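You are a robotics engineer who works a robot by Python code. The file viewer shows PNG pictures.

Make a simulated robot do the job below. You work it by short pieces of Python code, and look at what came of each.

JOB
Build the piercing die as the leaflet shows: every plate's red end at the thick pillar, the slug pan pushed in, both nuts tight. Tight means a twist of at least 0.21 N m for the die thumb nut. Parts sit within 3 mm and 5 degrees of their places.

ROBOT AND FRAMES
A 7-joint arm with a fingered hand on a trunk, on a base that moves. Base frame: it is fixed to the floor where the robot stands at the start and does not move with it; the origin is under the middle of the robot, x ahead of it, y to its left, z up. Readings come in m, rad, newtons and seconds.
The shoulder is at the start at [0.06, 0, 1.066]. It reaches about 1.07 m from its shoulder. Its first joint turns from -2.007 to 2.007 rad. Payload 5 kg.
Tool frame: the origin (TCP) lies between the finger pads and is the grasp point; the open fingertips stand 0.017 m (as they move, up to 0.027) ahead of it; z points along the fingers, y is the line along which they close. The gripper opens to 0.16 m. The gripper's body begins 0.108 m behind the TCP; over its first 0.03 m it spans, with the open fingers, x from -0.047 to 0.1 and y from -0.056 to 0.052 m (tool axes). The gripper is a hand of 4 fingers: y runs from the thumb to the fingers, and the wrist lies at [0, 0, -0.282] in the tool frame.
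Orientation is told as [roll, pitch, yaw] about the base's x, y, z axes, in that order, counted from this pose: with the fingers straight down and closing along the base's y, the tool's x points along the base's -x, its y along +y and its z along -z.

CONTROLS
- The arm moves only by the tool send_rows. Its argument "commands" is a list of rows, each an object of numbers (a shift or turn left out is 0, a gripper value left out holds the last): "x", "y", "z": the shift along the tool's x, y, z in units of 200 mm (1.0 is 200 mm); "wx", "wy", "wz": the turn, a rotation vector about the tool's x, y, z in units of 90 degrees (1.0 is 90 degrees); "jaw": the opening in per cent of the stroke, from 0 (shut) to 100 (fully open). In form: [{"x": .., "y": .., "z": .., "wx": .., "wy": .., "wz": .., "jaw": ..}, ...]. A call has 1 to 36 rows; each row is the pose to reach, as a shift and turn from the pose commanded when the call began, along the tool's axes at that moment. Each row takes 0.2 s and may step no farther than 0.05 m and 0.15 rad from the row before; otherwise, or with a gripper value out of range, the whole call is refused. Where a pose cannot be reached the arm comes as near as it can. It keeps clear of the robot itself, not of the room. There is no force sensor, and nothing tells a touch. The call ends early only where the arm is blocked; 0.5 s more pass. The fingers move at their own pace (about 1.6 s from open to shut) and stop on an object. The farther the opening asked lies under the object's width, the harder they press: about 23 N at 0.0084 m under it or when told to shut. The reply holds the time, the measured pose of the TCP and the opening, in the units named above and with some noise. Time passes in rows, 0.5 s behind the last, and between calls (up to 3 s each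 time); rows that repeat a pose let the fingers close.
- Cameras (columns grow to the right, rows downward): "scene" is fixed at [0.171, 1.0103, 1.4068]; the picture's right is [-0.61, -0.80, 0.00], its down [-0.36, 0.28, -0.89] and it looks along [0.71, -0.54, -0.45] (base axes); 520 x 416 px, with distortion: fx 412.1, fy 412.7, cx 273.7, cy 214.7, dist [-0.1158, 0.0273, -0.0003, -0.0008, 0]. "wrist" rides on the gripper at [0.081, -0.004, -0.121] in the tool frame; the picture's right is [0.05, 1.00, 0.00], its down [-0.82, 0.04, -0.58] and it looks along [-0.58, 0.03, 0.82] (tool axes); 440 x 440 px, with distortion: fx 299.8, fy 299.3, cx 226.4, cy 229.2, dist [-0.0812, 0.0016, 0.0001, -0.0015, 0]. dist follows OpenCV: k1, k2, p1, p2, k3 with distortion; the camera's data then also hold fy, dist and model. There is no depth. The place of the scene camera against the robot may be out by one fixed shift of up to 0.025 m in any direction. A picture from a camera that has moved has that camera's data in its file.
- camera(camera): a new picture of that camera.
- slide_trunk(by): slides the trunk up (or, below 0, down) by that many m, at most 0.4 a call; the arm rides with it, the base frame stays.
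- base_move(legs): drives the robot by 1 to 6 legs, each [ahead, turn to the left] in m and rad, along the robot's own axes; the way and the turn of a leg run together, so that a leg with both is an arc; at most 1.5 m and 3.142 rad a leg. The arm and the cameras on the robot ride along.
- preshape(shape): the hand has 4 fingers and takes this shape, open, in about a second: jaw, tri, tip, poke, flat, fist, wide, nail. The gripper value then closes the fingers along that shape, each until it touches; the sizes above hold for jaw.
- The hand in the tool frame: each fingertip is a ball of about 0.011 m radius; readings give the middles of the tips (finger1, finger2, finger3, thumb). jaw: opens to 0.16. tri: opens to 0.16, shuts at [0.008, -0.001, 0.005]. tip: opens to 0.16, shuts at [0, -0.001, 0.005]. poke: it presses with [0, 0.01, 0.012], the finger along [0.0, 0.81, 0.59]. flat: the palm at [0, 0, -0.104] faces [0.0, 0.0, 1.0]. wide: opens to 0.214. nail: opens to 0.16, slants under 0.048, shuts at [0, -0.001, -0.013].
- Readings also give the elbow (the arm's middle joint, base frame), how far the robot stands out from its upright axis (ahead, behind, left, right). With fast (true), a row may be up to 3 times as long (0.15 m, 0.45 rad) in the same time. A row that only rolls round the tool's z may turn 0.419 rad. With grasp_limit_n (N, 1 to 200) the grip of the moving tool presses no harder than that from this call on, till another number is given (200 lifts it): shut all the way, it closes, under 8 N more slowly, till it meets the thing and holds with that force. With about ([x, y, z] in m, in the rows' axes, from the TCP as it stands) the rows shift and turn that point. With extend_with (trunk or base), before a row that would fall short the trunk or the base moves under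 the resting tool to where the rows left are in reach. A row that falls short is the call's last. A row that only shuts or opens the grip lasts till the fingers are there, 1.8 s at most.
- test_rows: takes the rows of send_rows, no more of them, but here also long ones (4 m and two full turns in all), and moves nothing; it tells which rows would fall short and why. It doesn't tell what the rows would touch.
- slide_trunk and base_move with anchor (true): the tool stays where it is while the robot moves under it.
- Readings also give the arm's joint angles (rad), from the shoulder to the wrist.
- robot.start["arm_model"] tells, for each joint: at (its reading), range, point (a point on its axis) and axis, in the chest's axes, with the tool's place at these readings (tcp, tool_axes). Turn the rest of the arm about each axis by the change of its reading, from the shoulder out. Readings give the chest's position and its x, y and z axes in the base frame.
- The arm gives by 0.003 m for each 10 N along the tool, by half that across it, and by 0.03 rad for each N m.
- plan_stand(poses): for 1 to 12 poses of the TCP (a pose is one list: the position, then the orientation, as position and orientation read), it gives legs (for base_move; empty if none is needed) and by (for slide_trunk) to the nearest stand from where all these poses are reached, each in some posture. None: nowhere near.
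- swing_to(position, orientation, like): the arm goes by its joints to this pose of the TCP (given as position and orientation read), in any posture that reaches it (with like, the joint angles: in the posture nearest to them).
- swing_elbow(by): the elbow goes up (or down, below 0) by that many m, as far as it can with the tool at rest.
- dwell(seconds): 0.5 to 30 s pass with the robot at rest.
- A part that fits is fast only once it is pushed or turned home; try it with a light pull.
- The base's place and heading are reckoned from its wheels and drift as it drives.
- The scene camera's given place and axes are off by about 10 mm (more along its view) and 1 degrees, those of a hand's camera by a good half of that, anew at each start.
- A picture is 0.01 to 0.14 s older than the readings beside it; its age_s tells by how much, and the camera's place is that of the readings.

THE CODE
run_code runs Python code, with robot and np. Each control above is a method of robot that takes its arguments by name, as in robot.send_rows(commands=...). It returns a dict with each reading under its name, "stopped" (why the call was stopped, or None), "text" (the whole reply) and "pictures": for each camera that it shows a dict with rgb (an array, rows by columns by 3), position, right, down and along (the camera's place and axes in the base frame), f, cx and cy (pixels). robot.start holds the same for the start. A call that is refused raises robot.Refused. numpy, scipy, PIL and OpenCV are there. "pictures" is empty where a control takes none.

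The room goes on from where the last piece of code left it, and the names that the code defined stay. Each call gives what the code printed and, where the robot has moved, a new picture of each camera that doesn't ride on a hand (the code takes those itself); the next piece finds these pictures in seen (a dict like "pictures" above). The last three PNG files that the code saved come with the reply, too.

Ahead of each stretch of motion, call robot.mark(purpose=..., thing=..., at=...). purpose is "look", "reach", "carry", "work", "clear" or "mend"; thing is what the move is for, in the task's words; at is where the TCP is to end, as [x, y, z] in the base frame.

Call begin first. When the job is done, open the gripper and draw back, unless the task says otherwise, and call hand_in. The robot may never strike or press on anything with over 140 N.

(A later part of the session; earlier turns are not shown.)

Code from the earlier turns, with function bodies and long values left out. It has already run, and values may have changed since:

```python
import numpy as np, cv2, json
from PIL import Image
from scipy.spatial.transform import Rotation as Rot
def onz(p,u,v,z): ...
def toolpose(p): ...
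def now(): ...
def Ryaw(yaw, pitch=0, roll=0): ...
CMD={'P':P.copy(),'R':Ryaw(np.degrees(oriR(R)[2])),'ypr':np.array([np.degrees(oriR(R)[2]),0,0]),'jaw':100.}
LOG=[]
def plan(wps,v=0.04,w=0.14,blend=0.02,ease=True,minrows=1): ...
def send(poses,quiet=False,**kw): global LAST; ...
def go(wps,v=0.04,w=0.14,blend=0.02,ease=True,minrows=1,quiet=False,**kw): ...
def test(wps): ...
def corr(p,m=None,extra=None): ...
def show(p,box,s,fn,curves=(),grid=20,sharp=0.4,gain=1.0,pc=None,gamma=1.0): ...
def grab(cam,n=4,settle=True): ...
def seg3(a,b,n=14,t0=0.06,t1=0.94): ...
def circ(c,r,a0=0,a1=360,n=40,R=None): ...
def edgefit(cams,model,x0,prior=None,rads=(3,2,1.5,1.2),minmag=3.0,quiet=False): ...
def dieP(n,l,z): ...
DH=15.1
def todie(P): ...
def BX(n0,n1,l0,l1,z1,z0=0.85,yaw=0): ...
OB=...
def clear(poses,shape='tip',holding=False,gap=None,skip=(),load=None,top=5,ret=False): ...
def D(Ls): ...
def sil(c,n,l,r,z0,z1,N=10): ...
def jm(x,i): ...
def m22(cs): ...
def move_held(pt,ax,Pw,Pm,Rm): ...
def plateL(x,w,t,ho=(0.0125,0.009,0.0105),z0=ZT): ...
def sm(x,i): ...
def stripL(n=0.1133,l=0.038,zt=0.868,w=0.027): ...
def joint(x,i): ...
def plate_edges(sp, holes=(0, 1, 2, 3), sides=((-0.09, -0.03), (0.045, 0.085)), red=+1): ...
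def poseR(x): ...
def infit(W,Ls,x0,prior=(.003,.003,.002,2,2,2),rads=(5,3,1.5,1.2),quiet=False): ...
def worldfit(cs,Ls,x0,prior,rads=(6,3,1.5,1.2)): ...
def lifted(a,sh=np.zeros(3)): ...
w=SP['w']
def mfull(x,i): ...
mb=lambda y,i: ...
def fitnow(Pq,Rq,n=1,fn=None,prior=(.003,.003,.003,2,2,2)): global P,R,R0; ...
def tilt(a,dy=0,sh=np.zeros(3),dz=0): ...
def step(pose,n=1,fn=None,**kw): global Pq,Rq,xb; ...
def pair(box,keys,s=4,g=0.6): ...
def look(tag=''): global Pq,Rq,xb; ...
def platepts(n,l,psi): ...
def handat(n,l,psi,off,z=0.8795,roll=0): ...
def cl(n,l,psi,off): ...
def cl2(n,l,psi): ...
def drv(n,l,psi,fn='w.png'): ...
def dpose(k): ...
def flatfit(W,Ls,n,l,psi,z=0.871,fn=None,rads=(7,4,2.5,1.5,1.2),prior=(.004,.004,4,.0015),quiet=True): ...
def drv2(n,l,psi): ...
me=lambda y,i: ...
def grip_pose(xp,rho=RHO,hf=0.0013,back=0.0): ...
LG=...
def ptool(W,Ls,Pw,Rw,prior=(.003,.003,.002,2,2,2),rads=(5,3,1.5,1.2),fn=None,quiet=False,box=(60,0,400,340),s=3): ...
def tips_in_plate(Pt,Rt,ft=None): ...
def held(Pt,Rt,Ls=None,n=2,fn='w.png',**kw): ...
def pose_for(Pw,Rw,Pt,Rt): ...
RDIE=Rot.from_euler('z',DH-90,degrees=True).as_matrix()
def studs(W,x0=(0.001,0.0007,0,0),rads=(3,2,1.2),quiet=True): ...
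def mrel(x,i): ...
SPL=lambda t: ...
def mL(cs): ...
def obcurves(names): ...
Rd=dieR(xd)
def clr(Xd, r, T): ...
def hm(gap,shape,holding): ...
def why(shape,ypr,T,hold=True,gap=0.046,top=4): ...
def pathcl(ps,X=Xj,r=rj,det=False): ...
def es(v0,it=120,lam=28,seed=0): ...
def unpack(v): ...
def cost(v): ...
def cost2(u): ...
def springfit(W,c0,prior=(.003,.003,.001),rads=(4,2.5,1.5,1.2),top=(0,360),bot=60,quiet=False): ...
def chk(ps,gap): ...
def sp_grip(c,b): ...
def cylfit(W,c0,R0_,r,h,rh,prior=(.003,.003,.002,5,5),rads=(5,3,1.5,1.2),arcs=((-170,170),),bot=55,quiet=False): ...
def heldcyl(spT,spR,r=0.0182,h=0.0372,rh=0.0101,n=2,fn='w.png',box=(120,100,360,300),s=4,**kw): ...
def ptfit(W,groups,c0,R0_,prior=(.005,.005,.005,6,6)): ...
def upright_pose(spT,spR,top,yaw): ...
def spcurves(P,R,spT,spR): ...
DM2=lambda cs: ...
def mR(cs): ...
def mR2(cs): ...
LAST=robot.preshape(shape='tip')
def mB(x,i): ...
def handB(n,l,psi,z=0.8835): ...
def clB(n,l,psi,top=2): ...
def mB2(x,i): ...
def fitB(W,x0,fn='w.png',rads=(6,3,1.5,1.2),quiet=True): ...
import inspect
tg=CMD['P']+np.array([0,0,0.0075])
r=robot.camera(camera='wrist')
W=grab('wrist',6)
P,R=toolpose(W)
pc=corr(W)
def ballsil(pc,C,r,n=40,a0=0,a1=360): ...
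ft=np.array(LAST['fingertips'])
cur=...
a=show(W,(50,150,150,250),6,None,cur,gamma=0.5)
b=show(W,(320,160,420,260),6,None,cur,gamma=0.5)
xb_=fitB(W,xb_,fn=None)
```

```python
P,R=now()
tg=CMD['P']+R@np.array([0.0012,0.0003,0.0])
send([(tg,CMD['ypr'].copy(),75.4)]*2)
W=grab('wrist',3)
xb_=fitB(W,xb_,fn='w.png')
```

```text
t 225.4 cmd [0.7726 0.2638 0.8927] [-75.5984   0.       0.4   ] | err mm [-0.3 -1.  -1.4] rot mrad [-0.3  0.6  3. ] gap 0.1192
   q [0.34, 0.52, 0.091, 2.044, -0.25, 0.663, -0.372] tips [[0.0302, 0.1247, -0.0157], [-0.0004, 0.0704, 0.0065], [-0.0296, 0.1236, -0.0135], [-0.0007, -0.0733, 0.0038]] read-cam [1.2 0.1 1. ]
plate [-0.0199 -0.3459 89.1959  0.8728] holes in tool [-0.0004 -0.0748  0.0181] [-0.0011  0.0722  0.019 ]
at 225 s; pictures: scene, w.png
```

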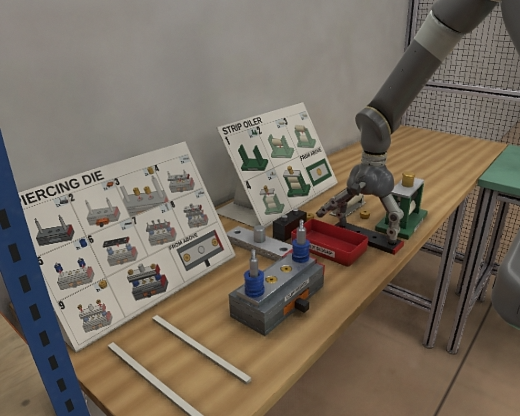

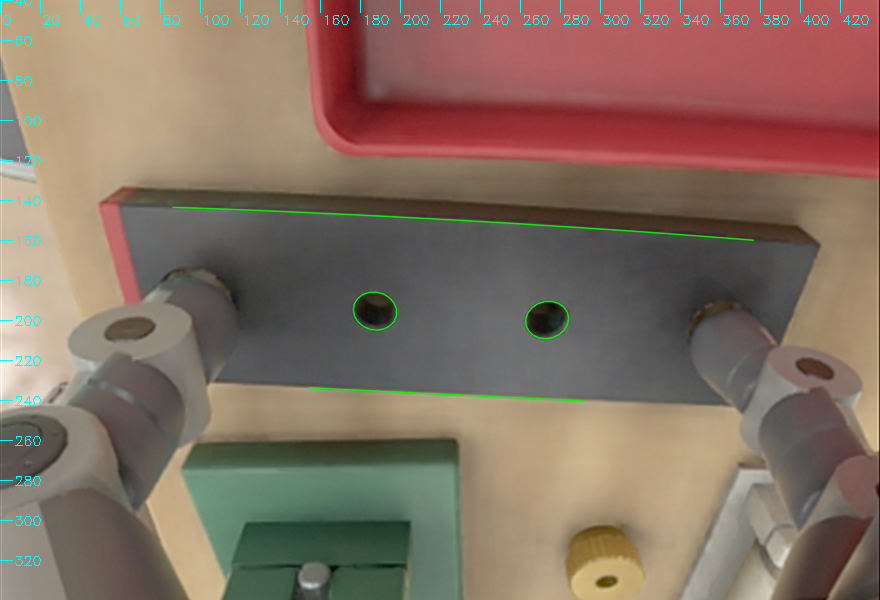

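```python
P,R=now()
tg=CMD['P']+R@np.array([-0.0002,0.0010,0.0072])
robot.mark(purpose='reach',thing='punch plate',at=tg.tolist())
go([(tg,None,None)],v=0.004)
W=grab('wrist',3)
xb_=fitB(W,xb_,fn='w.png')
print(todie(now()[0]),todie(CMD['P']))
```

```text
t 226.2 cmd [0.7736 0.2639 0.8855] [-75.5984   0.       0.4   ] | err mm [-2.  -2.7  1. ] rot mrad [-1.3  1.8  1.3] gap 0.119
   q [0.339, 0.536, 0.087, 2.04, -0.25, 0.656, -0.367] tips [[0.0302, 0.1247, -0.0157], [-0.0004, 0.0704, 0.0065], [-0.0296, 0.1236, -0.0135], [-0.0007, -0.0733, 0.0038]] read-cam [ 1.7  0.3 -0.4]
plate [-0.0212 -0.3467 89.1106  0.8734] holes in tool [ 0.0002 -0.075   0.0127] [-0.0005  0.072   0.0134]
[-0.0197 -0.3466  0.8865] [-0.0171 -0.3445  0.8855]
at 226 s; pictures: scene, w.png
```

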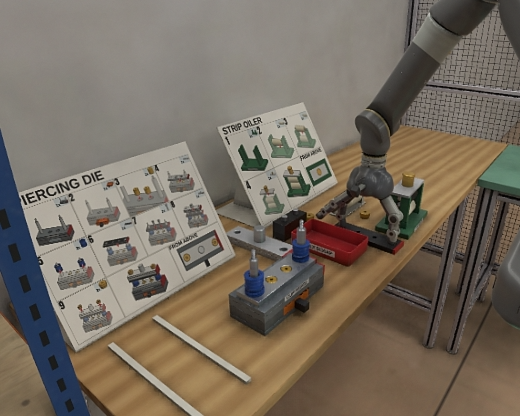

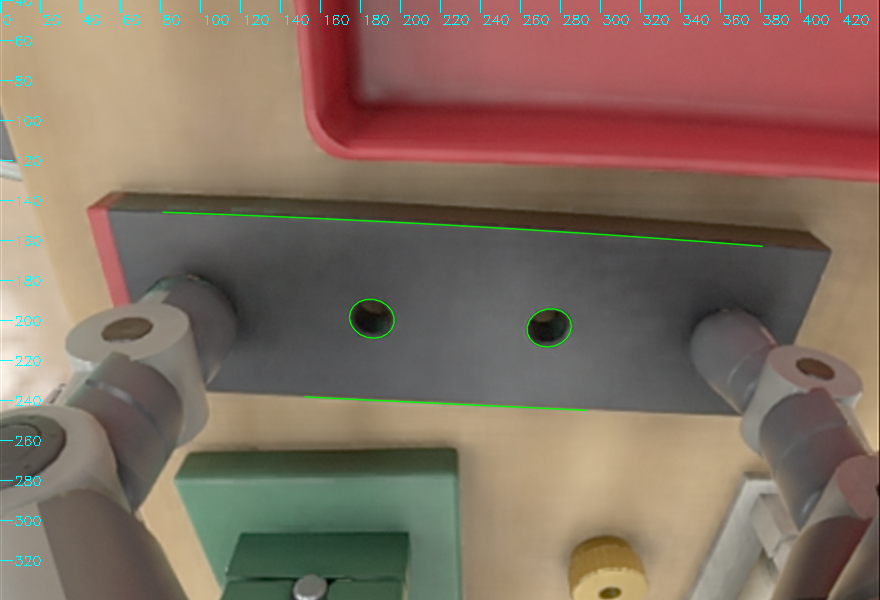

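```python
ZSL=0.8853
def slideP(psi,n,l,z=None,off=np.zeros(3)):
    ypr=np.array([DH-180+psi+0.2,0,0.4]);R=Ryaw(*ypr)
    P=dieP(n,l,ZSL if z is None else z)+R@np.array([0,0.0015,0])*[1,1,0]+off
    return (P,ypr,None)
path=[(88,-0.05,-0.347),(82,-0.08,-0.342),(70,-0.098,-0.326),(60,-0.106,-0.312)]
for p in path: print(p,[(round(a*1000),b) for a,b in clB(p[1],p[2],p[0],3)])
off=np.array([0.001,0.001,0])
ps=plan([slideP(*p,off=off) for p in path],v=0.014,w=0.07,blend=0.012)
print(len(ps));test(ps)
robot.mark(purpose='work',thing='punch plate',at=ps[-1][0].tolist())
send(ps)
W=grab('wrist',3)
P,R=toolpose(W);c=todie(P+R@np.array([0,-0.0015,0.013]))
xb_=fitB(W,np.array([c[0],c[1],60,c[2]]),fn='w.png')
```

```text
(88, -0.05, -0.347) [(14, 'bin:f1'), (24, 'bin'), (24, 'oilbase')]
(82, -0.08, -0.342) [(16, 'oiltop:f3'), (21, 'oilbase'), (22, 'bin')]
(70, -0.098, -0.326) [(16, 'oilbase'), (17, 'bin'), (18, 'oiltop:f3')]
(60, -0.106, -0.312) [(14, 'bin'), (14, 'oilbase:f3'), (18, 'oiler:f3')]
11
every row is in reach
fingertips at the last pose, as now bent (base frame): [[0.811, 0.269, 0.901], [0.752, 0.254, 0.88], [0.794, 0.212, 0.899], [0.612, 0.29, 0.881]]
t 228.9 cmd [0.6818 0.2727 0.8853] [-104.7    0.     0.4] | err mm [ 0.2 -1.1 -0.1] rot mrad [1.1 1.8 0.3] gap 0.1202
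   q [0.202, 0.389, -0.04, 2.318, -0.093, 0.497, 0.11] tips [[0.0302, 0.1247, -0.0157], [0.0, 0.0701, 0.0059], [-0.0296, 0.1236, -0.0135], [-0.0007, -0.0733, 0.0038]] read-cam [ 2.  -1.4  1.7]
plate [-0.1049 -0.3134 59.9362  0.8712] holes in tool [-0.0006 -0.0746  0.0136] [-0.0013  0.0724  0.0143]
at 229 s; pictures: scene, w.png
```

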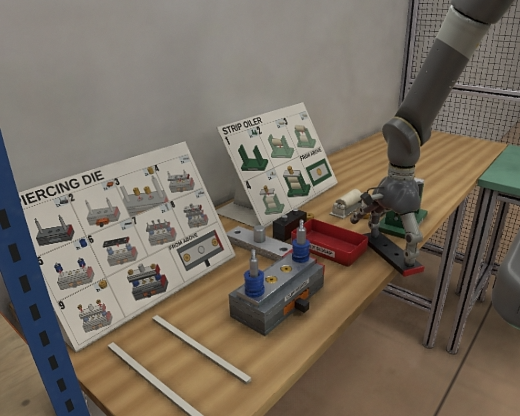

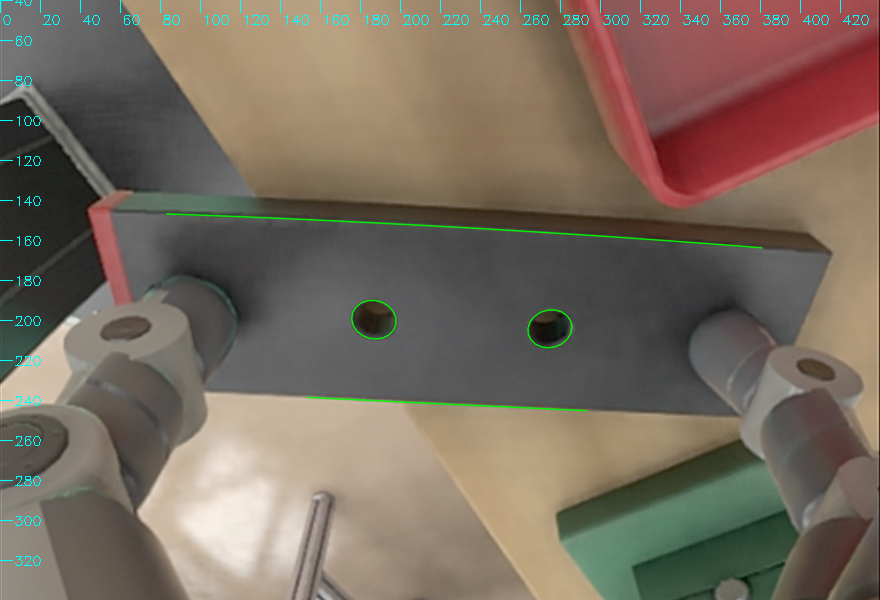

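```python
pc=corr(W)
for uv in[(80,44),(128,138),(204,244),(265,337)]:
    print(uv,np.round(todie(onz(pc,uv,0.8592)),4))
cur=D([seg3([-0.136,-0.45,0.8592],[-0.136,-0.1,0.8592],30)])+obcurves(['bin','oilbase']) if True else []
show(W,(0,0,440,440),2,'w.png',cur,gamma=0.7)
path=[(50,-0.112,-0.297),(40,-0.113,-0.283),(30,-0.113,-0.268),(18,-0.114,-0.245),(6,-0.116,-0.20),(0,-0.118,-0.150)]
for p in path: print(p,[(round(a*1000),b) for a,b in clB(p[1],p[2],p[0],3)])
```

```text
Traceback (most recent call last):
  File "code177", line 4, in <module>
    print(uv,np.round(todie(onz(pc,uv,0.8592)),4))
                            ~~~^^^^^^^^^^^^^^
TypeError: onz() missing 1 required positional argument: 'z'
at 229 s; pictures: none, as the robot has not moved
```

```python
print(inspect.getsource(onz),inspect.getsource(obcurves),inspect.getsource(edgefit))
for uv in[(80,44),(128,138),(204,244),(265,337)]:
    print(uv,np.round(todie(onz(pc,*uv,0.8592)),4))
path=[(50,-0.112,-0.297),(40,-0.113,-0.283),(30,-0.113,-0.268),(18,-0.114,-0.245),(6,-0.116,-0.20),(0,-0.118,-0.150)]
for p in path: print(p,[(round(a*1000),b) for a,b in clB(p[1],p[2],p[0],3)])
cur=D([seg3([-0.136,-0.42,0.8592],[-0.136,-0.18,0.8592],30)])+obcurves(['bin','oilbase'])
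show(W,(0,0,440,440),2,'w.png',cur,gamma=0.7)
```

```text
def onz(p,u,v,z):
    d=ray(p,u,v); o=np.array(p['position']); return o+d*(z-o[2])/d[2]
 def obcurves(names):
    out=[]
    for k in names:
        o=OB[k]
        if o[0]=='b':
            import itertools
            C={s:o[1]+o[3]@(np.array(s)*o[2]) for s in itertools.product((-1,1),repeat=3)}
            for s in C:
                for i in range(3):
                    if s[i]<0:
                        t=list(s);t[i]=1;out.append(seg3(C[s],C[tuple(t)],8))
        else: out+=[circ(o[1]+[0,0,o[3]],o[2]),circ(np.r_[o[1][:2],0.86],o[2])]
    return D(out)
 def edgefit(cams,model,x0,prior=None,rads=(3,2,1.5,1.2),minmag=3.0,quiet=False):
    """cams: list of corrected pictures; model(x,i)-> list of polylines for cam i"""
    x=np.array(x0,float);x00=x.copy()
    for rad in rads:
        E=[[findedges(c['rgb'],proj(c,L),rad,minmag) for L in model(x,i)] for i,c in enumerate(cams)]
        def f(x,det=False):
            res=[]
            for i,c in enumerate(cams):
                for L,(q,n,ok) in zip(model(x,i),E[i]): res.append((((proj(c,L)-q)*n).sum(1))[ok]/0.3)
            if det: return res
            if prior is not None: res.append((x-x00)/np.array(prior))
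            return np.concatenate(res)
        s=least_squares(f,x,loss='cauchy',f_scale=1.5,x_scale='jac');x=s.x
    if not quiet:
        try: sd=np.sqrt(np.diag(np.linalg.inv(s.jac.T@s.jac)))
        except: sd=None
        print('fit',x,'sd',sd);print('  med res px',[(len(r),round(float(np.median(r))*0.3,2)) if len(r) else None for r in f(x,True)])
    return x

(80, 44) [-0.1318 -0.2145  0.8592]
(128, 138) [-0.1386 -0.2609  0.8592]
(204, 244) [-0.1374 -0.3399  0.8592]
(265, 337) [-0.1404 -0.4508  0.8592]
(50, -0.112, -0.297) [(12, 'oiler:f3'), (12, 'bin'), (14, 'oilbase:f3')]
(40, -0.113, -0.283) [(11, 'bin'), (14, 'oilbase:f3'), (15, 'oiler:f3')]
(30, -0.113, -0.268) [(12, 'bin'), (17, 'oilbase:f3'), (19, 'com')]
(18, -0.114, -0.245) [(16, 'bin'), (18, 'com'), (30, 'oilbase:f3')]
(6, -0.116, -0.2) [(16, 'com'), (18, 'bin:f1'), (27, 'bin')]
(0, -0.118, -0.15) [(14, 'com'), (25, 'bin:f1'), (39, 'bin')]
at 229 s; pictures: w.png
```

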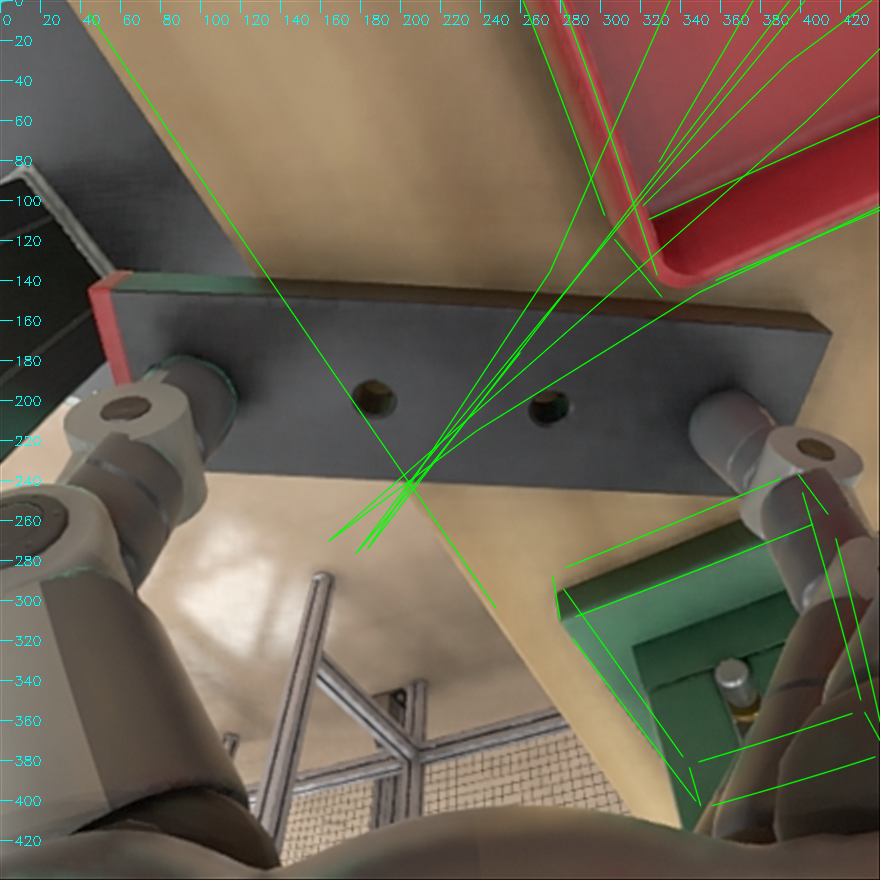

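```python
off=np.array([0.0,0.001,0])
ps=plan([slideP(*p,z=0.8836,off=off) for p in path],v=0.018,w=0.07,blend=0.012)
print(len(ps));test(ps)
robot.mark(purpose='work',thing='punch plate',at=ps[-1][0].tolist())
send(ps)
W=grab('wrist',3)
P,R=toolpose(W);c=todie(P+R@np.array([0,-0.0015,0.013]))
xb_=fitB(W,np.array([c[0],c[1],0,c[2]]),fn=None)
cur=D([seg3([-0.136,-0.3,0.8592],[-0.136,-0.0,0.8592],30)])+mB2(xb_,0)
show(W,(0,0,440,440),2,'w.png',cur,gamma=0.7)
```

```text
18
every row is in reach
fingertips at the last pose, as now bent (base frame): [[0.689, 0.313, 0.899], [0.646, 0.357, 0.878], [0.631, 0.298, 0.897], [0.608, 0.495, 0.879]]
t 232.9 cmd [0.626  0.4249 0.8836] [-164.7    0.     0.4] | err mm [-0.2 -2.7  1.5] rot mrad [-5.7  2.  -3.4] gap 0.1189
   q [-0.492, 0.379, -0.319, 2.372, 0.134, 0.492, 1.389] tips [[0.0297, 0.1196, -0.0111], [0.0002, 0.0727, 0.0066], [-0.0298, 0.1196, -0.0111], [-0.0002, -0.0673, 0.0052]] read-cam [ 2.2 -1.5  0.9]
plate [-0.1185 -0.1487  0.2511  0.872 ] holes in tool [-0.0001 -0.078   0.0122] [0.0005 0.0689 0.014 ]
at 233 s; pictures: scene, w.png
```

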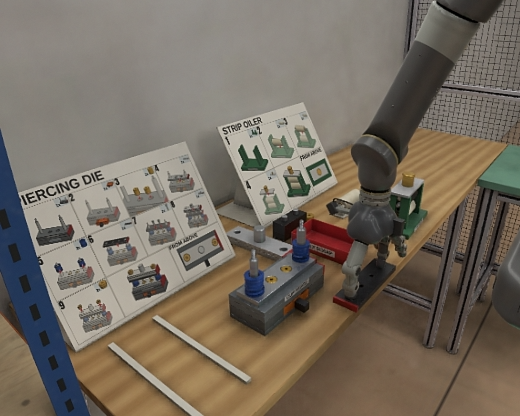

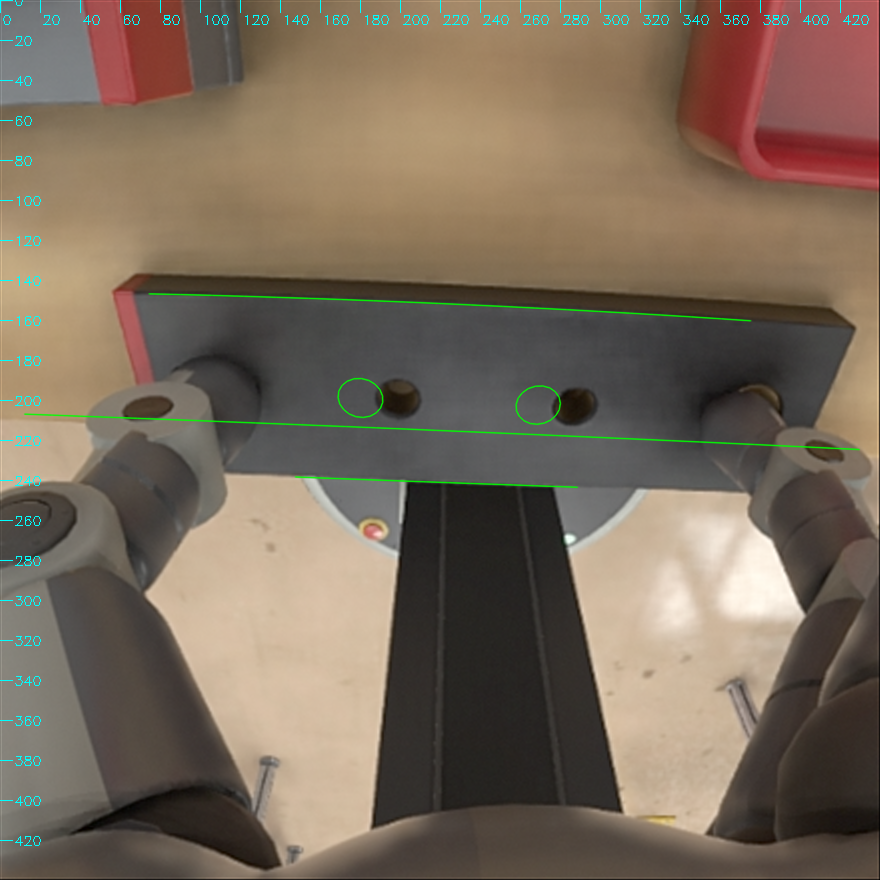

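```python
xb_=fitB(W,np.array([-0.1185,-0.158,0.2,0.872]),fn='w.png')
for L in LOG:
    r=L[4]
    if 140<r['t']<190: print(r['t'],'cmd',np.round(todie(L[0]),4),np.round(L[1],1),'meas',np.round(todie(L[2]),4),'gap',r['finger_gap'],np.round(np.array(r['fingertips'])[:,1:]*1000,1).tolist())
```

```text
plate [-0.1184 -0.1588  0.1995  0.8722] holes in tool [ 0.0001 -0.068   0.0122] [0.0006 0.079  0.0139]
141.6 cmd [0.0135 0.1461 0.89  ] [-74.9   0.    0. ] meas [0.013  0.1456 0.887 ] gap 0.0341 [[102.8, 2.7], [25.8, 6.0], [100.6, 2.5], [-30.1, 3.0]]
143.3 cmd [0.0135 0.2471 0.891 ] [-74.9   0.    0. ] meas [0.0127 0.2469 0.8929] gap 0.034 [[95.5, 4.9], [25.8, 6.0], [95.2, 5.5], [-30.1, 3.0]]
144.1 cmd [0.0135 0.2471 0.8855] [-74.9   0.    0. ] meas [0.0129 0.2469 0.8865] gap 0.0343 [[95.5, 4.9], [25.8, 6.0], [95.2, 5.5], [-30.1, 3.0]]
144.7 cmd [0.0135 0.2471 0.881 ] [-74.9   0.    0. ] meas [0.0133 0.2461 0.8856] gap 0.0343 [[95.5, 4.9], [25.7, 6.4], [95.2, 5.5], [-30.1, 3.0]]
145.9 cmd [0.0135 0.2471 0.886 ] [-74.9   0.    0. ] meas [0.0145 0.2459 0.8876] gap 0.0482 [[110.9, -3.7], [34.2, 6.0], [115.5, -6.2], [-36.9, 3.9]]
149.4 cmd [0.1196 0.0658 0.899 ] [-165.1    0.    -2. ] meas [0.1209 0.0658 0.8984] gap 0.0254 [[125.7, -15.1], [23.4, 6.6], [125.2, -15.0], [-26.1, 4.3]]
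150.9 cmd [0.1169 0.0651 0.8788] [-165.1    0.    -2. ] meas [0.117  0.0645 0.8812] gap 0.0255 [[125.7, -15.1], [22.7, 6.1], [125.2, -15.0], [-25.8, 3.9]]
153.0 cmd [0.0716 0.1273 0.8786] [-129.9    0.    -2. ] meas [0.0734 0.1262 0.8817] gap 0.0259 [[125.7, -15.1], [22.7, 6.1], [125.2, -15.0], [-26.0, 4.1]]
155.3 cmd [0.0313 0.1438 0.8778] [-92.4   0.   -2. ] meas [0.0346 0.1425 0.8832] gap 0.0244 [[125.7, -15.1], [22.9, 7.2], [125.2, -15.0], [-25.9, 3.3]]
157.8 cmd [-0.0949  0.1317  0.8785] [-62.9   0.   -2. ] meas [-0.0931  0.1316  0.8807] gap 0.0266 [[125.0, -14.9], [23.6, 6.9], [125.2, -15.0], [-25.9, 3.3]]
160.3 cmd [-0.1276  0.0605  0.8785] [-21.9   0.   -2. ] meas [-0.1267  0.0619  0.8807] gap 0.0259 [[125.6, -15.3], [23.0, 6.1], [118.6, -10.7], [-26.0, 3.7]]
162.5 cmd [-0.1212  0.0189  0.8785] [15.6  0.  -2. ] meas [-0.1212  0.0206  0.8824] gap 0.0249 [[125.6, -15.3], [22.3, 5.8], [118.6, -10.7], [-24.5, 3.4]]
163.4 cmd [-0.1278  0.0149  0.8785] [18.1  0.  -2. ] meas [-0.1252  0.0169  0.881 ] gap 0.0253 [[125.6, -15.3], [22.3, 5.8], [118.6, -10.7], [-24.5, 3.4]]
165.3 cmd [-0.1243  0.034   0.935 ] [10.1  0.   0. ] meas [-0.1234  0.0343  0.934 ] gap 0.0484 [[125.6, -15.3], [33.6, 5.5], [118.6, -10.7], [-37.3, 4.1]]
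169.3 cmd [-0.1219  0.0641  0.8865] [-76.5   0.   12.5] meas [-0.1216  0.0647  0.8862] gap 0.0683 [[45.0, 6.5], [45.1, 6.2], [45.1, 6.5], [-47.3, 4.6]]
170.4 cmd [-0.1219  0.0633  0.8702] [-76.5   0.   11.8] meas [-0.1215  0.0629  0.8705] gap 0.0683 [[45.0, 6.5], [45.1, 6.2], [45.1, 6.5], [-47.3, 4.6]]
171.7 cmd [-0.1219  0.0633  0.8702] [-76.5   0.   11.8] meas [-0.1227  0.0638  0.871 ] gap 0.0522 [[36.3, 5.5], [35.7, 6.0], [36.4, 6.2], [-39.5, 3.4]]
172.3 cmd [-0.1219  0.0633  0.8702] [-76.5   0.   11.8] meas [-0.1223  0.0628  0.8697] gap 0.0519 [[36.3, 5.5], [35.7, 6.0], [36.4, 6.2], [-39.5, 3.4]]
173.2 cmd [-0.1219  0.0633  0.8752] [-76.5   0.   11.8] meas [-0.1216  0.0628  0.8698] gap 0.0514 [[35.2, 5.4], [34.9, 6.5], [35.1, 6.2], [-39.5, 3.4]]
174.2 cmd [-0.1219  0.0633  0.8832] [-76.5   0.   11.8] meas [-0.1212  0.0629  0.8828] gap 0.0514 [[35.2, 5.4], [34.9, 6.5], [35.1, 6.2], [-39.5, 3.4]]
177.6 cmd [-0.0003 -0.0003  1.032 ] [-74.8  -0.7  11.7] meas [0.001  0.0014 1.0307] gap 0.0509 [[35.2, 5.4], [34.9, 6.5], [35.1, 6.2], [-39.5, 3.4]]
178.6 cmd [ 0.0009 -0.0012  1.0136] [-74.8  -0.9   3.8] meas [ 0.0019 -0.0002  1.0109] gap 0.0508 [[35.2, 5.4], [34.9, 6.5], [35.1, 6.2], [-39.5, 3.4]]
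180.2 cmd [ 0.0008 -0.0007  0.9836] [-74.8  -0.9   3.8] meas [-0.0001  0.0005  0.9832] gap 0.0505 [[35.2, 5.4], [34.9, 6.5], [35.1, 6.2], [-39.5, 3.4]]
181.6 cmd [ 0.0008 -0.0007  0.9371] [-74.8  -0.9   3.8] meas [ 0.0017 -0.0011  0.9363] gap 0.0504 [[35.2, 5.4], [34.9, 6.5], [35.1, 6.2], [-39.5, 3.4]]
183.4 cmd [ 0.0008 -0.0007  0.9366] [-74.8  -0.9   3.8] meas [-0.0001 -0.0014  0.9362] gap 0.0677 [[44.2, 5.8], [43.1, 6.0], [43.9, 6.0], [-47.0, 4.4]]
185.8 cmd [0.0123 0.2461 0.94  ] [-74.9   0.    0. ] meas [0.0124 0.2478 0.94  ] gap 0.1598 [[89.8, 6.7], [91.5, 6.2], [90.2, 6.6], [-93.7, 4.4]]
188.6 cmd [0.0143 0.2451 0.889 ] [-74.9   0.    0. ] meas [0.0141 0.2448 0.888 ] gap 0.0602 [[125.4, -15.1], [35.1, 6.3], [125.0, -15.1], [-48.3, 3.0]]
at 233 s; pictures: w.png
```

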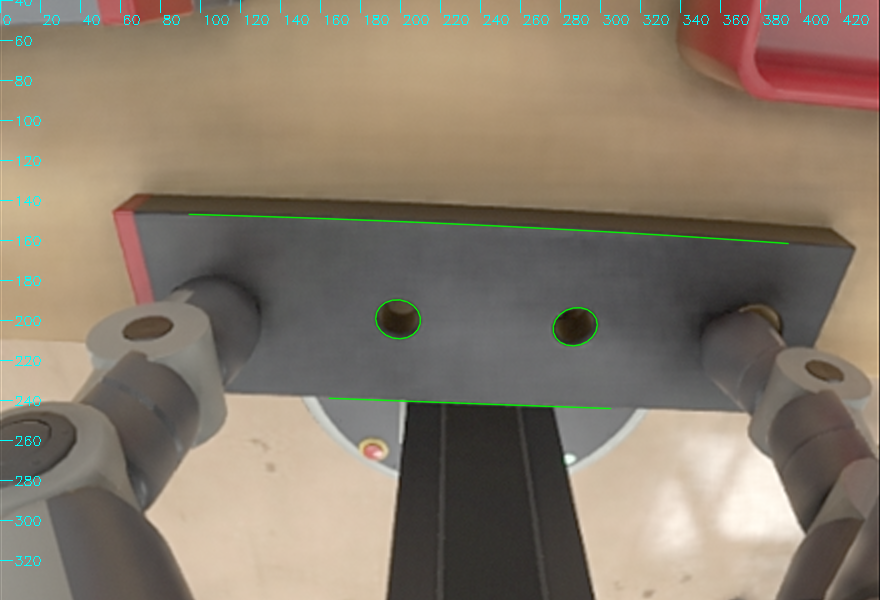

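```python
OB['black']=BX(-0.1184-0.0274,-0.1184+0.0274,-0.1588-0.0938,-0.1588+0.0938,0.8722) if False else OB['black']
tg=CMD['P']+np.array([0,0,0.05])+Rd@np.array([0,-0.006,0])
robot.mark(purpose='clear',thing='punch plate',at=tg.tolist())
go([(CMD['P']+[0,0,0.014]+Rd@np.array([0,-0.003,0]),None,None),(tg,None,None)],v=0.018,blend=0.004)
W=grab('wrist',3)
xb_=fitB(W,xb_,fn='w.png')
```

```text
t 234.2 cmd [0.6275 0.4192 0.9336] [-164.7    0.     0.4] | err mm [-0.  -0.3 -0.7] rot mrad [-1.7  3.1 -2.5] gap 0.1199
   q [-0.543, 0.25, -0.386, 2.368, 0.002, 0.639, 1.419] tips [[0.0299, 0.1253, -0.015], [-0.0003, 0.0709, 0.0068], [-0.0306, 0.1248, -0.0152], [-0.0007, -0.0725, 0.0042]] read-cam [ 0.1 -0.1  0.9]
plate [-0.1169 -0.1598  0.1621  0.872 ] holes in tool [ 0.001  -0.071   0.0604] [0.0013 0.076  0.0615]
at 234 s; pictures: scene, w.png
```

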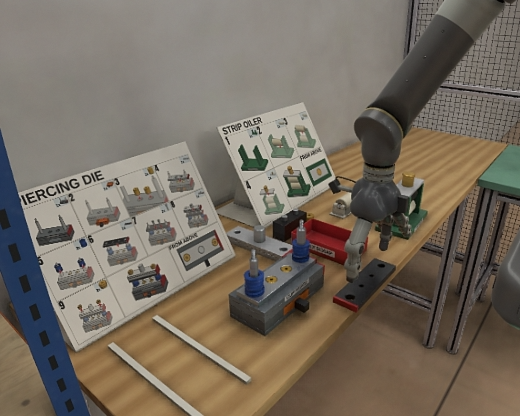

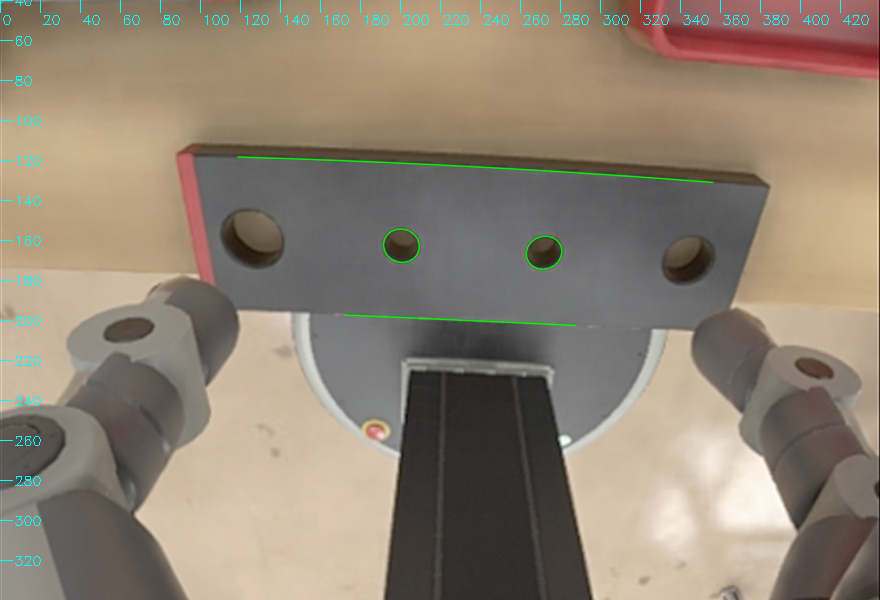

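```python
OB['black']=BX(xb_[0]-0.0274,xb_[0]+0.0274,xb_[1]-0.0938,xb_[1]+0.0938,0.872)
ROLL=6.2
def gripB(x,dz=0.0):
    ypr=np.array([DH-90+x[2],0,ROLL]);R=Ryaw(*ypr)
    f=np.array([0,0.0365,0.006]);t=np.array([0,-0.0395,0.004])
    c=dieP(x[0],x[1],x[3]);mid=R@np.array([0,-0.001,0.005])
    P=c-mid;P[2]=x[3]+0.0005-(R@f)[2]+dz
    return P,ypr
Pg,yg=gripB(xb_);print(todie(Pg),yg)
sv=CMD['jaw'];CMD['jaw']=100
ps=plan([(Pg+[0,0,0.042],yg,44),(Pg+[0,0,0.017],yg,44)],v=0.02,w=0.14,blend=0.01)
CMD['jaw']=sv
# jaw closes early in the turn
n=len(ps);ps=[(p,y,float(max(44,100-56*(i+1)/7))) for i,(p,y,j) in enumerate(ps)]
clear(ps,'jaw');test(ps)
```

```text
[-0.1164 -0.1598  0.8745] [-74.7379   0.       6.2   ]
clear: [('bin', 3, 'f3', 13), ('black', 9, 'thumb', 13), ('bench', 20, 'f2', 13), ('die', 22, 'f1', 13), ('strip', 35, 'f1', 13)] rows 14
every row is in reach
fingertips at the last pose, as now bent (base frame): [[0.741, 0.477, 0.92], [0.7, 0.434, 0.892], [0.757, 0.419, 0.92], [0.562, 0.397, 0.88]]
at 234 s; pictures: scene
```

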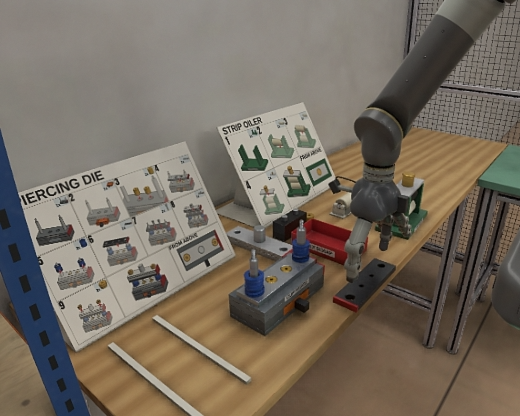

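```python
print(OB['bin'])
for dl in(0,0.004,0.008,0.012):
    for j in(42,44):
        P_=Pg+Rd@np.array([0,dl,0])
        print(dl,j,end=' ');clear([(P_+[0,0,dz],yg,j) for dz in(0.017,0.01,0.005,0)],'jaw',skip=('black','bench'),top=3)
```

```text
('b', array([ 0.0338, -0.246 ,  0.8745]), array([0.0852, 0.05  , 0.0245]), array([[1., 0., 0.],
       [0., 1., 0.],
       [0., 0., 1.]]))
0 42 clear: [('bin', -2, 'f3', 3), ('die', 21, 'f1', 3), ('strip', 34, 'f1', 3)] rows 4
0 44 clear: [('bin', -2, 'f3', 3), ('die', 21, 'f1', 3), ('strip', 34, 'f1', 3)] rows 4
0.004 42 clear: [('bin', 1, 'f3', 3), ('die', 18, 'f1', 3), ('strip', 31, 'f1', 3)] rows 4
0.004 44 clear: [('bin', 1, 'f3', 3), ('die', 17, 'f1', 3), ('strip', 31, 'f1', 3)] rows 4
0.008 42 clear: [('bin', 5, 'f3', 3), ('die', 14, 'f1', 3), ('strip', 28, 'f1', 3)] rows 4
0.008 44 clear: [('bin', 4, 'f3', 3), ('die', 14, 'f1', 3), ('strip', 28, 'f1', 3)] rows 4
0.012 42 clear: [('bin', 8, 'f3', 3), ('die', 11, 'f1', 3), ('strip', 26, 'f1', 3)] rows 4
0.012 44 clear: [('bin', 8, 'f3', 3), ('die', 10, 'f1', 3), ('strip', 25, 'f1', 3)] rows 4
at 234 s; pictures: none, as the robot has not moved
```

```python
DLG=0.008
Pg=gripB(xb_)[0]+Rd@np.array([0,DLG,0])
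robot.mark(purpose='reach',thing='punch plate',at=Pg.tolist())
r=robot.preshape(shape='jaw');LAST=r;CMD['jaw']=100;print(r['fingertips'],r['stopped'])
ps=plan([(Pg+[0,0,0.045],yg,44),(Pg+[0,0,0.018],yg,44)],v=0.016,w=0.14,blend=0.01)
ps=[(p,y,float(max(43,100-57*(i+1)/5))) for i,(p,y,j) in enumerate(ps)]
clear(ps,'jaw')
send(ps)
W=grab('wrist',3)
show(W,(0,0,440,440),2,'w.png',mB2(xb_,0),gamma=0.6)
```

```text
[[0.0293, 0.0923, 0.0056], [-0.0007, 0.0893, 0.0068], [-0.0303, 0.0921, 0.0057], [0.0, -0.0893, 0.0051]] None
clear: [('bin', 8, 'f3', 13), ('black', 9, 'thumb', 13), ('die', 15, 'f1', 13), ('bench', 21, 'thumb', 13), ('strip', 29, 'f1', 13)] rows 14
t 238.5 cmd [0.6276 0.4241 0.8925] [-74.7379   0.       6.2   ] | err mm [-1.9 -0.4  0.1] rot mrad [-5.   2.  -3.7] gap 0.0683
   q [-0.25, 0.298, -0.045, 2.459, -0.113, 0.323, 0.143] tips [[0.0309, 0.0439, 0.0059], [0.0003, 0.0454, 0.0057], [-0.0303, 0.0452, 0.0068], [-0.0001, -0.0472, 0.0039]] read-cam [ 2.5 -1.7  1. ]
at 239 s; pictures: scene, w.png
```

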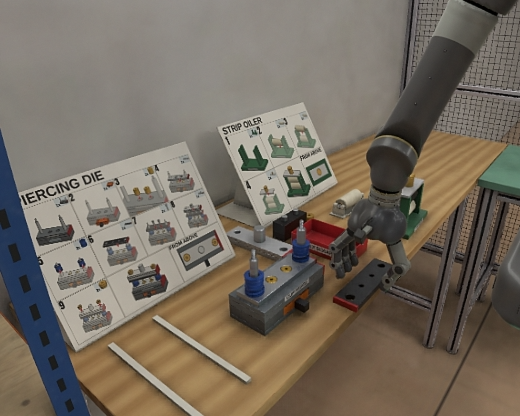

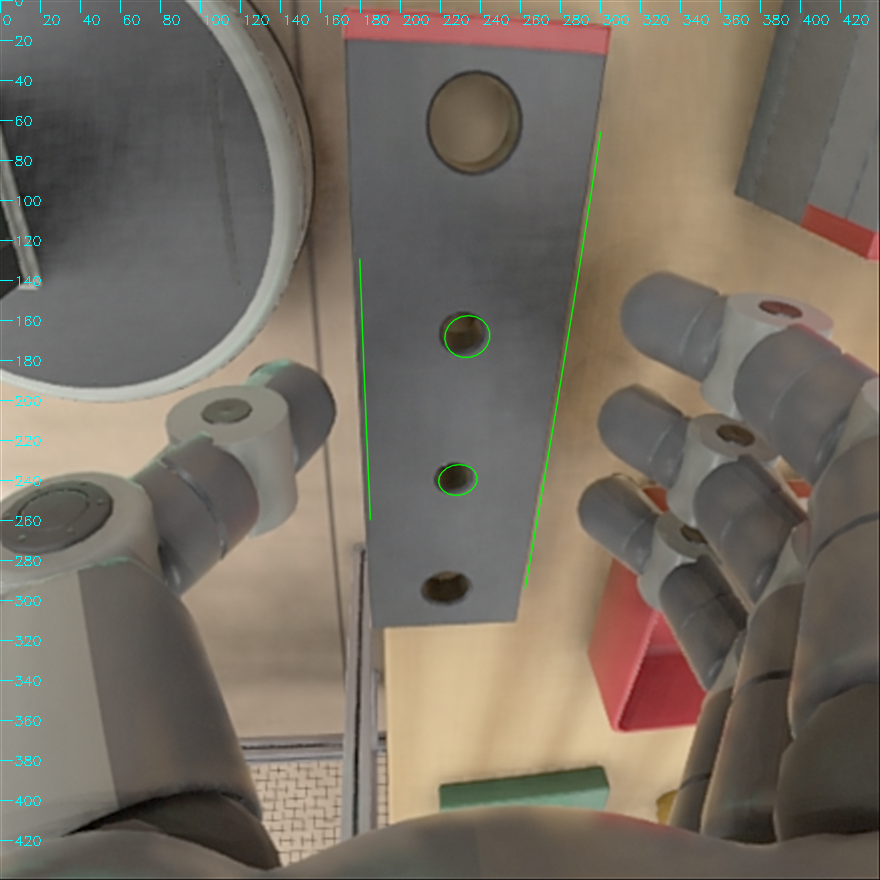

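```python
for L in LG: print(len(L),np.round(L.min(0),4),np.round(L.max(0),4))
print(np.round(Rd.T@RDIE,3))
LB=[seg3([-0.088,-w,0],[0.085,-w,0],24),seg3([-0.088,w,0],[0.085,w,0],24),circ([0.0239,0,0],0.006,n=20),circ([-0.0239,0,0],0.006,n=20),circ([0.0735,0,0],0.0105,n=28),circ([-0.0735,0,0],0.009,n=20),seg3([-0.0938,-0.022,0],[-0.0938,0.022,0],8)]
Pw=dieP(xb_[0],xb_[1],xb_[3]);Rw=Rot.from_euler('z',DH+90+xb_[2],degrees=True).as_matrix()
W=grab('wrist',4,False)
Pw,Rw,Pt,Rt=ptool(W,LB,Pw,Rw,prior=(.003,.003,.003,0.5,0.5,2),fn='w.png',box=(100,0,400,340),s=3)
print(np.round(todie(Pw),4),np.degrees(Rw[:,2]@Rd)[:2],np.degrees(np.arctan2(*(Rd.T@Rw[:,0])[1::-1])),tips_in_plate(Pt,Rt))
```

```text
8 [-0.0685 -0.0274  0.    ] [-0.0465 -0.0274  0.    ]
8 [-0.0685  0.0274  0.    ] [-0.0465  0.0274  0.    ]
8 [ 0.0521 -0.0274  0.    ] [ 0.0829 -0.0274  0.    ]
6 [0.0615 0.0274 0.    ] [0.0835 0.0274 0.    ]
40 [-0.036  -0.0121  0.    ] [-0.0118  0.0121  0.    ]
40 [ 0.0118 -0.0121  0.    ] [0.036  0.0121 0.    ]
40 [ 0.0628 -0.0107  0.    ] [0.0842 0.0107 0.    ]
40 [-0.075  -0.0089  0.    ] [-0.0646  0.0089  0.    ]
[[-0.  1.  0.]
 [-1. -0.  0.]
 [ 0.  0.  1.]]
fit [-0.002   0.0011  0.0016 -0.1918 -0.3855  0.0362] sd [0.     0.     0.0001 0.2688 0.0713 0.0285]
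  med res px [(24, -0.04), (24, 0.15), (20, -0.25), (20, -0.0), (28, -0.27), (18, -0.05), (8, 0.07)]
[-0.1185 -0.1582  0.8736] [-0.1904 -0.3862] 90.19823381802004 [[ 37.3 -44.7  17.2]
 [  6.7 -46.   17.9]
 [-23.9 -45.8  17.1]
 [  6.6  46.3  10.3]]
at 239 s; pictures: w.png
```

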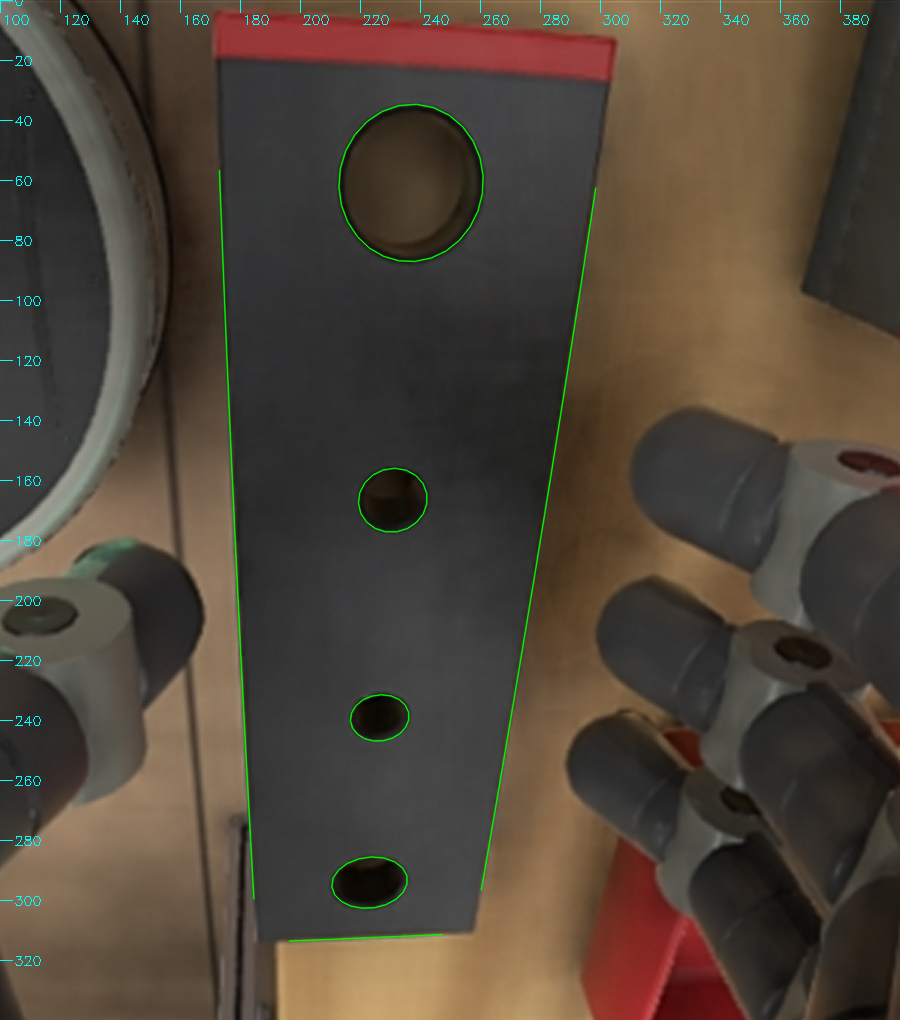

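```python
tg=CMD['P']+np.array([0,0,-0.0168])+Rd@np.array([0.0,0.001,0])
robot.mark(purpose='reach',thing='punch plate',at=tg.tolist())
go([(tg,None,None)],v=0.008)
W=grab('wrist',3)
Pw,Rw,Pt,Rt=ptool(W,LB,Pw,Rw,prior=(.003,.003,.003,0.5,0.5,2),fn='w.png',box=(100,0,440,380),s=2.5)
print(np.round(todie(Pw),4),np.degrees(Rw[:,2]@Rd)[:2],np.degrees(np.arctan2(*(Rd.T@Rw[:,0])[1::-1])),tips_in_plate(Pt,Rt))
```

```text
t 239.6 cmd [0.6273 0.4251 0.8757] [-74.7379   0.       6.2   ] | err mm [-1.6 -0.8 -0.7] rot mrad [-4.7  0.4 -3.7] gap 0.0683
   q [-0.253, 0.349, -0.045, 2.459, -0.099, 0.265, 0.162] tips [[0.0309, 0.0439, 0.0059], [0.0003, 0.0454, 0.0057], [-0.0303, 0.0452, 0.0068], [-0.0001, -0.0472, 0.0039]] read-cam [0.8 0.4 1.4]
fit [ 0.0007 -0.0001 -0.0008  0.1395  0.0293  0.057 ] sd [0.     0.     0.0001 0.239  0.0597 0.0275]
  med res px [(24, -0.02), (24, 0.16), (20, -0.19), (20, -0.0), (28, -0.25), (18, -0.23), (8, -0.02)]
[-0.1179 -0.1585  0.8729] [-0.051  -0.3563] 90.25516367166806 [[ 38.  -44.3   0.6]
 [  7.4 -45.6   1.3]
 [-23.2 -45.3   0.5]
 [  7.4  46.7  -6.7]]
at 240 s; pictures: scene, w.png
```

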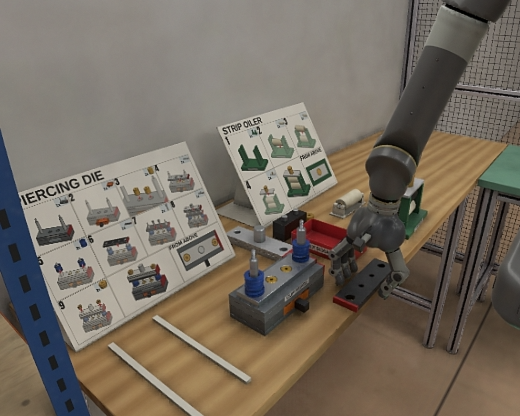

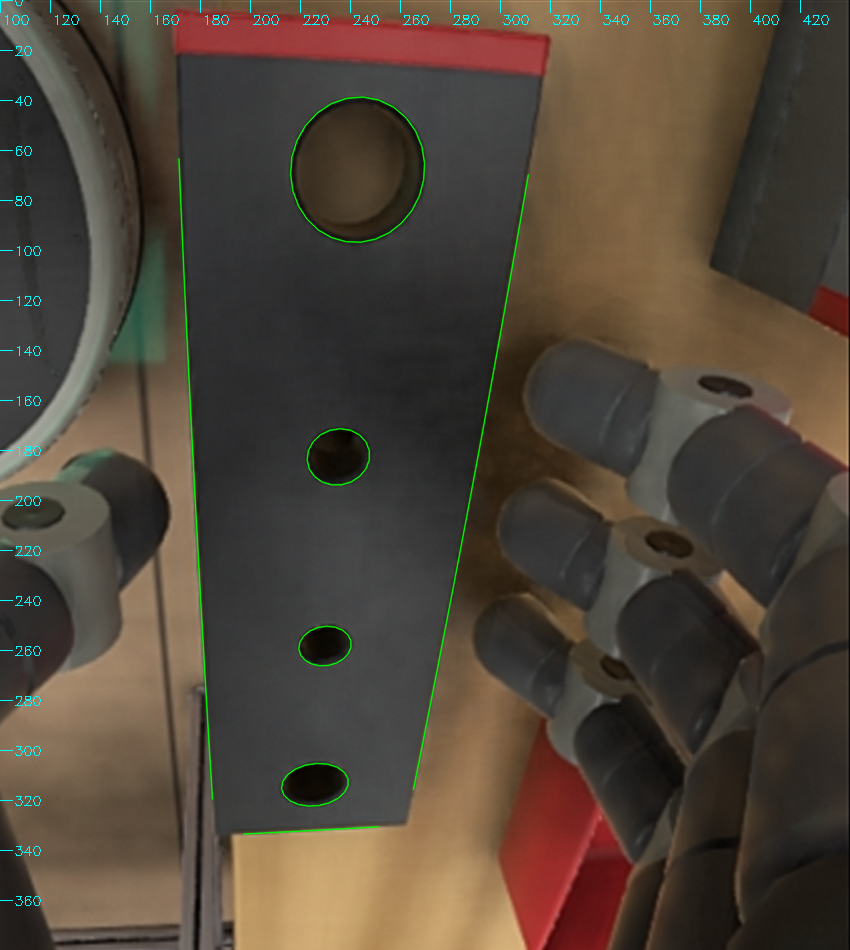

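```python
send([(CMD['P'].copy(),CMD['ypr'].copy(),0)]*3)
W,Pw,Rw,Pt,Rt=held(Pt,Rt,LB,box=(100,0,440,380),s=2.5)
```

```text
t 241.7 cmd [0.6273 0.4251 0.8757] [-74.7379   0.       6.2   ] | err mm [-1.7 -0.5 -1.1] rot mrad [-4.3  2.7 -3.8] gap 0.0511
   q [-0.251, 0.353, -0.044, 2.454, -0.099, 0.267, 0.161] tips [[0.0304, 0.0351, 0.0054], [-0.0004, 0.0355, 0.0066], [-0.03, 0.0345, 0.0059], [0.0005, -0.0375, 0.0037]] read-cam [3.  0.6 0.6]
fit [-0.0002 -0.0002  0.0008 -0.2647  0.0541 -0.1177] sd [0.     0.     0.0001 0.2841 0.0652 0.0293]
  med res px [(21, 0.0), (22, 0.16), (20, -0.23), (20, 0.04), (28, -0.26), (17, -0.15), (8, -0.04)]
world [-0.1182 -0.1583  0.8733] tilt deg [-0.2  -0.36] tips [[37.8, -35.6, -0.8], [7.0, -36.0, -1.6], [-22.6, -34.9, -0.7], [8.1, 36.9, -6.1]]
at 242 s; pictures: scene, w.png
```

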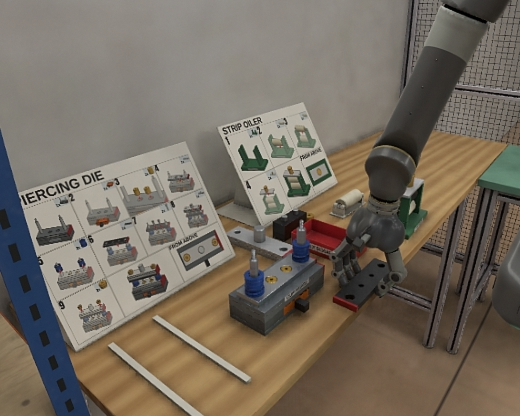

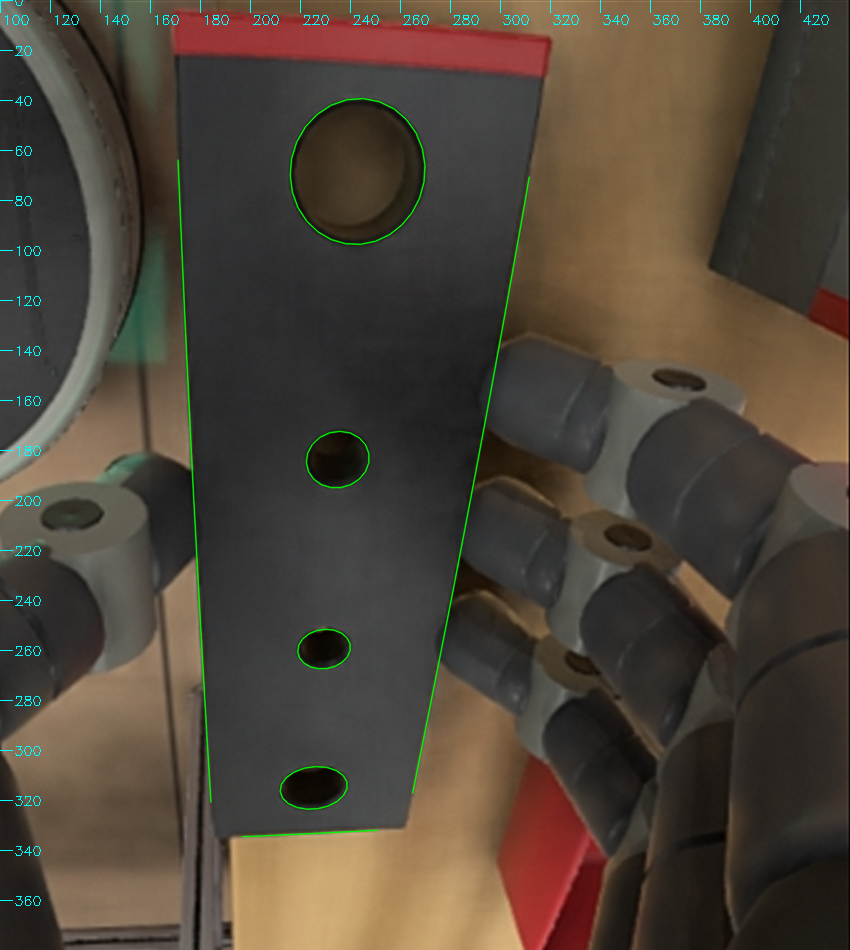

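```python
tg=CMD['P']+np.array([0,0,0.015])
robot.mark(purpose='carry',thing='punch plate',at=dieP(0,0,0.976).tolist())
go([(tg,None,None)],v=0.005)
W,Pw,Rw,Pt,Rt=held(Pt,Rt,LB,box=(100,0,440,380),s=2.5,prior=(.003,.003,.004,4,3,2),rads=(7,5,3,1.5,1.2))
```

```text
t 243.8 cmd [0.6273 0.4251 0.8907] [-74.7379   0.       6.2   ] | err mm [ 0.8 -1.2 -1.4] rot mrad [-0.8  2.4 -4.2] gap 0.0511
   q [-0.244, 0.309, -0.04, 2.457, -0.106, 0.312, 0.14] tips [[0.0304, 0.0351, 0.0054], [-0.0004, 0.0355, 0.0066], [-0.03, 0.0345, 0.0059], [0.0005, -0.0375, 0.0037]] read-cam [1.4 0.9 0.3]
fit [ 0.0001 -0.     -0.0005  0.1115 -0.8502  0.1454] sd [0.     0.     0.0001 0.2633 0.059  0.0272]
  med res px [(23, -0.01), (23, 0.14), (20, -0.19), (20, -0.03), (28, -0.22), (17, -0.07), (8, 0.02)]
world [-0.1159 -0.1596  0.8874] tilt deg [-0.15 -1.4 ] tips [[37.7, -35.6, -0.7], [6.9, -36.0, -1.1], [-22.7, -34.7, 0.2], [8.1, 36.9, -5.8]]
at 244 s; pictures: scene, w.png
```

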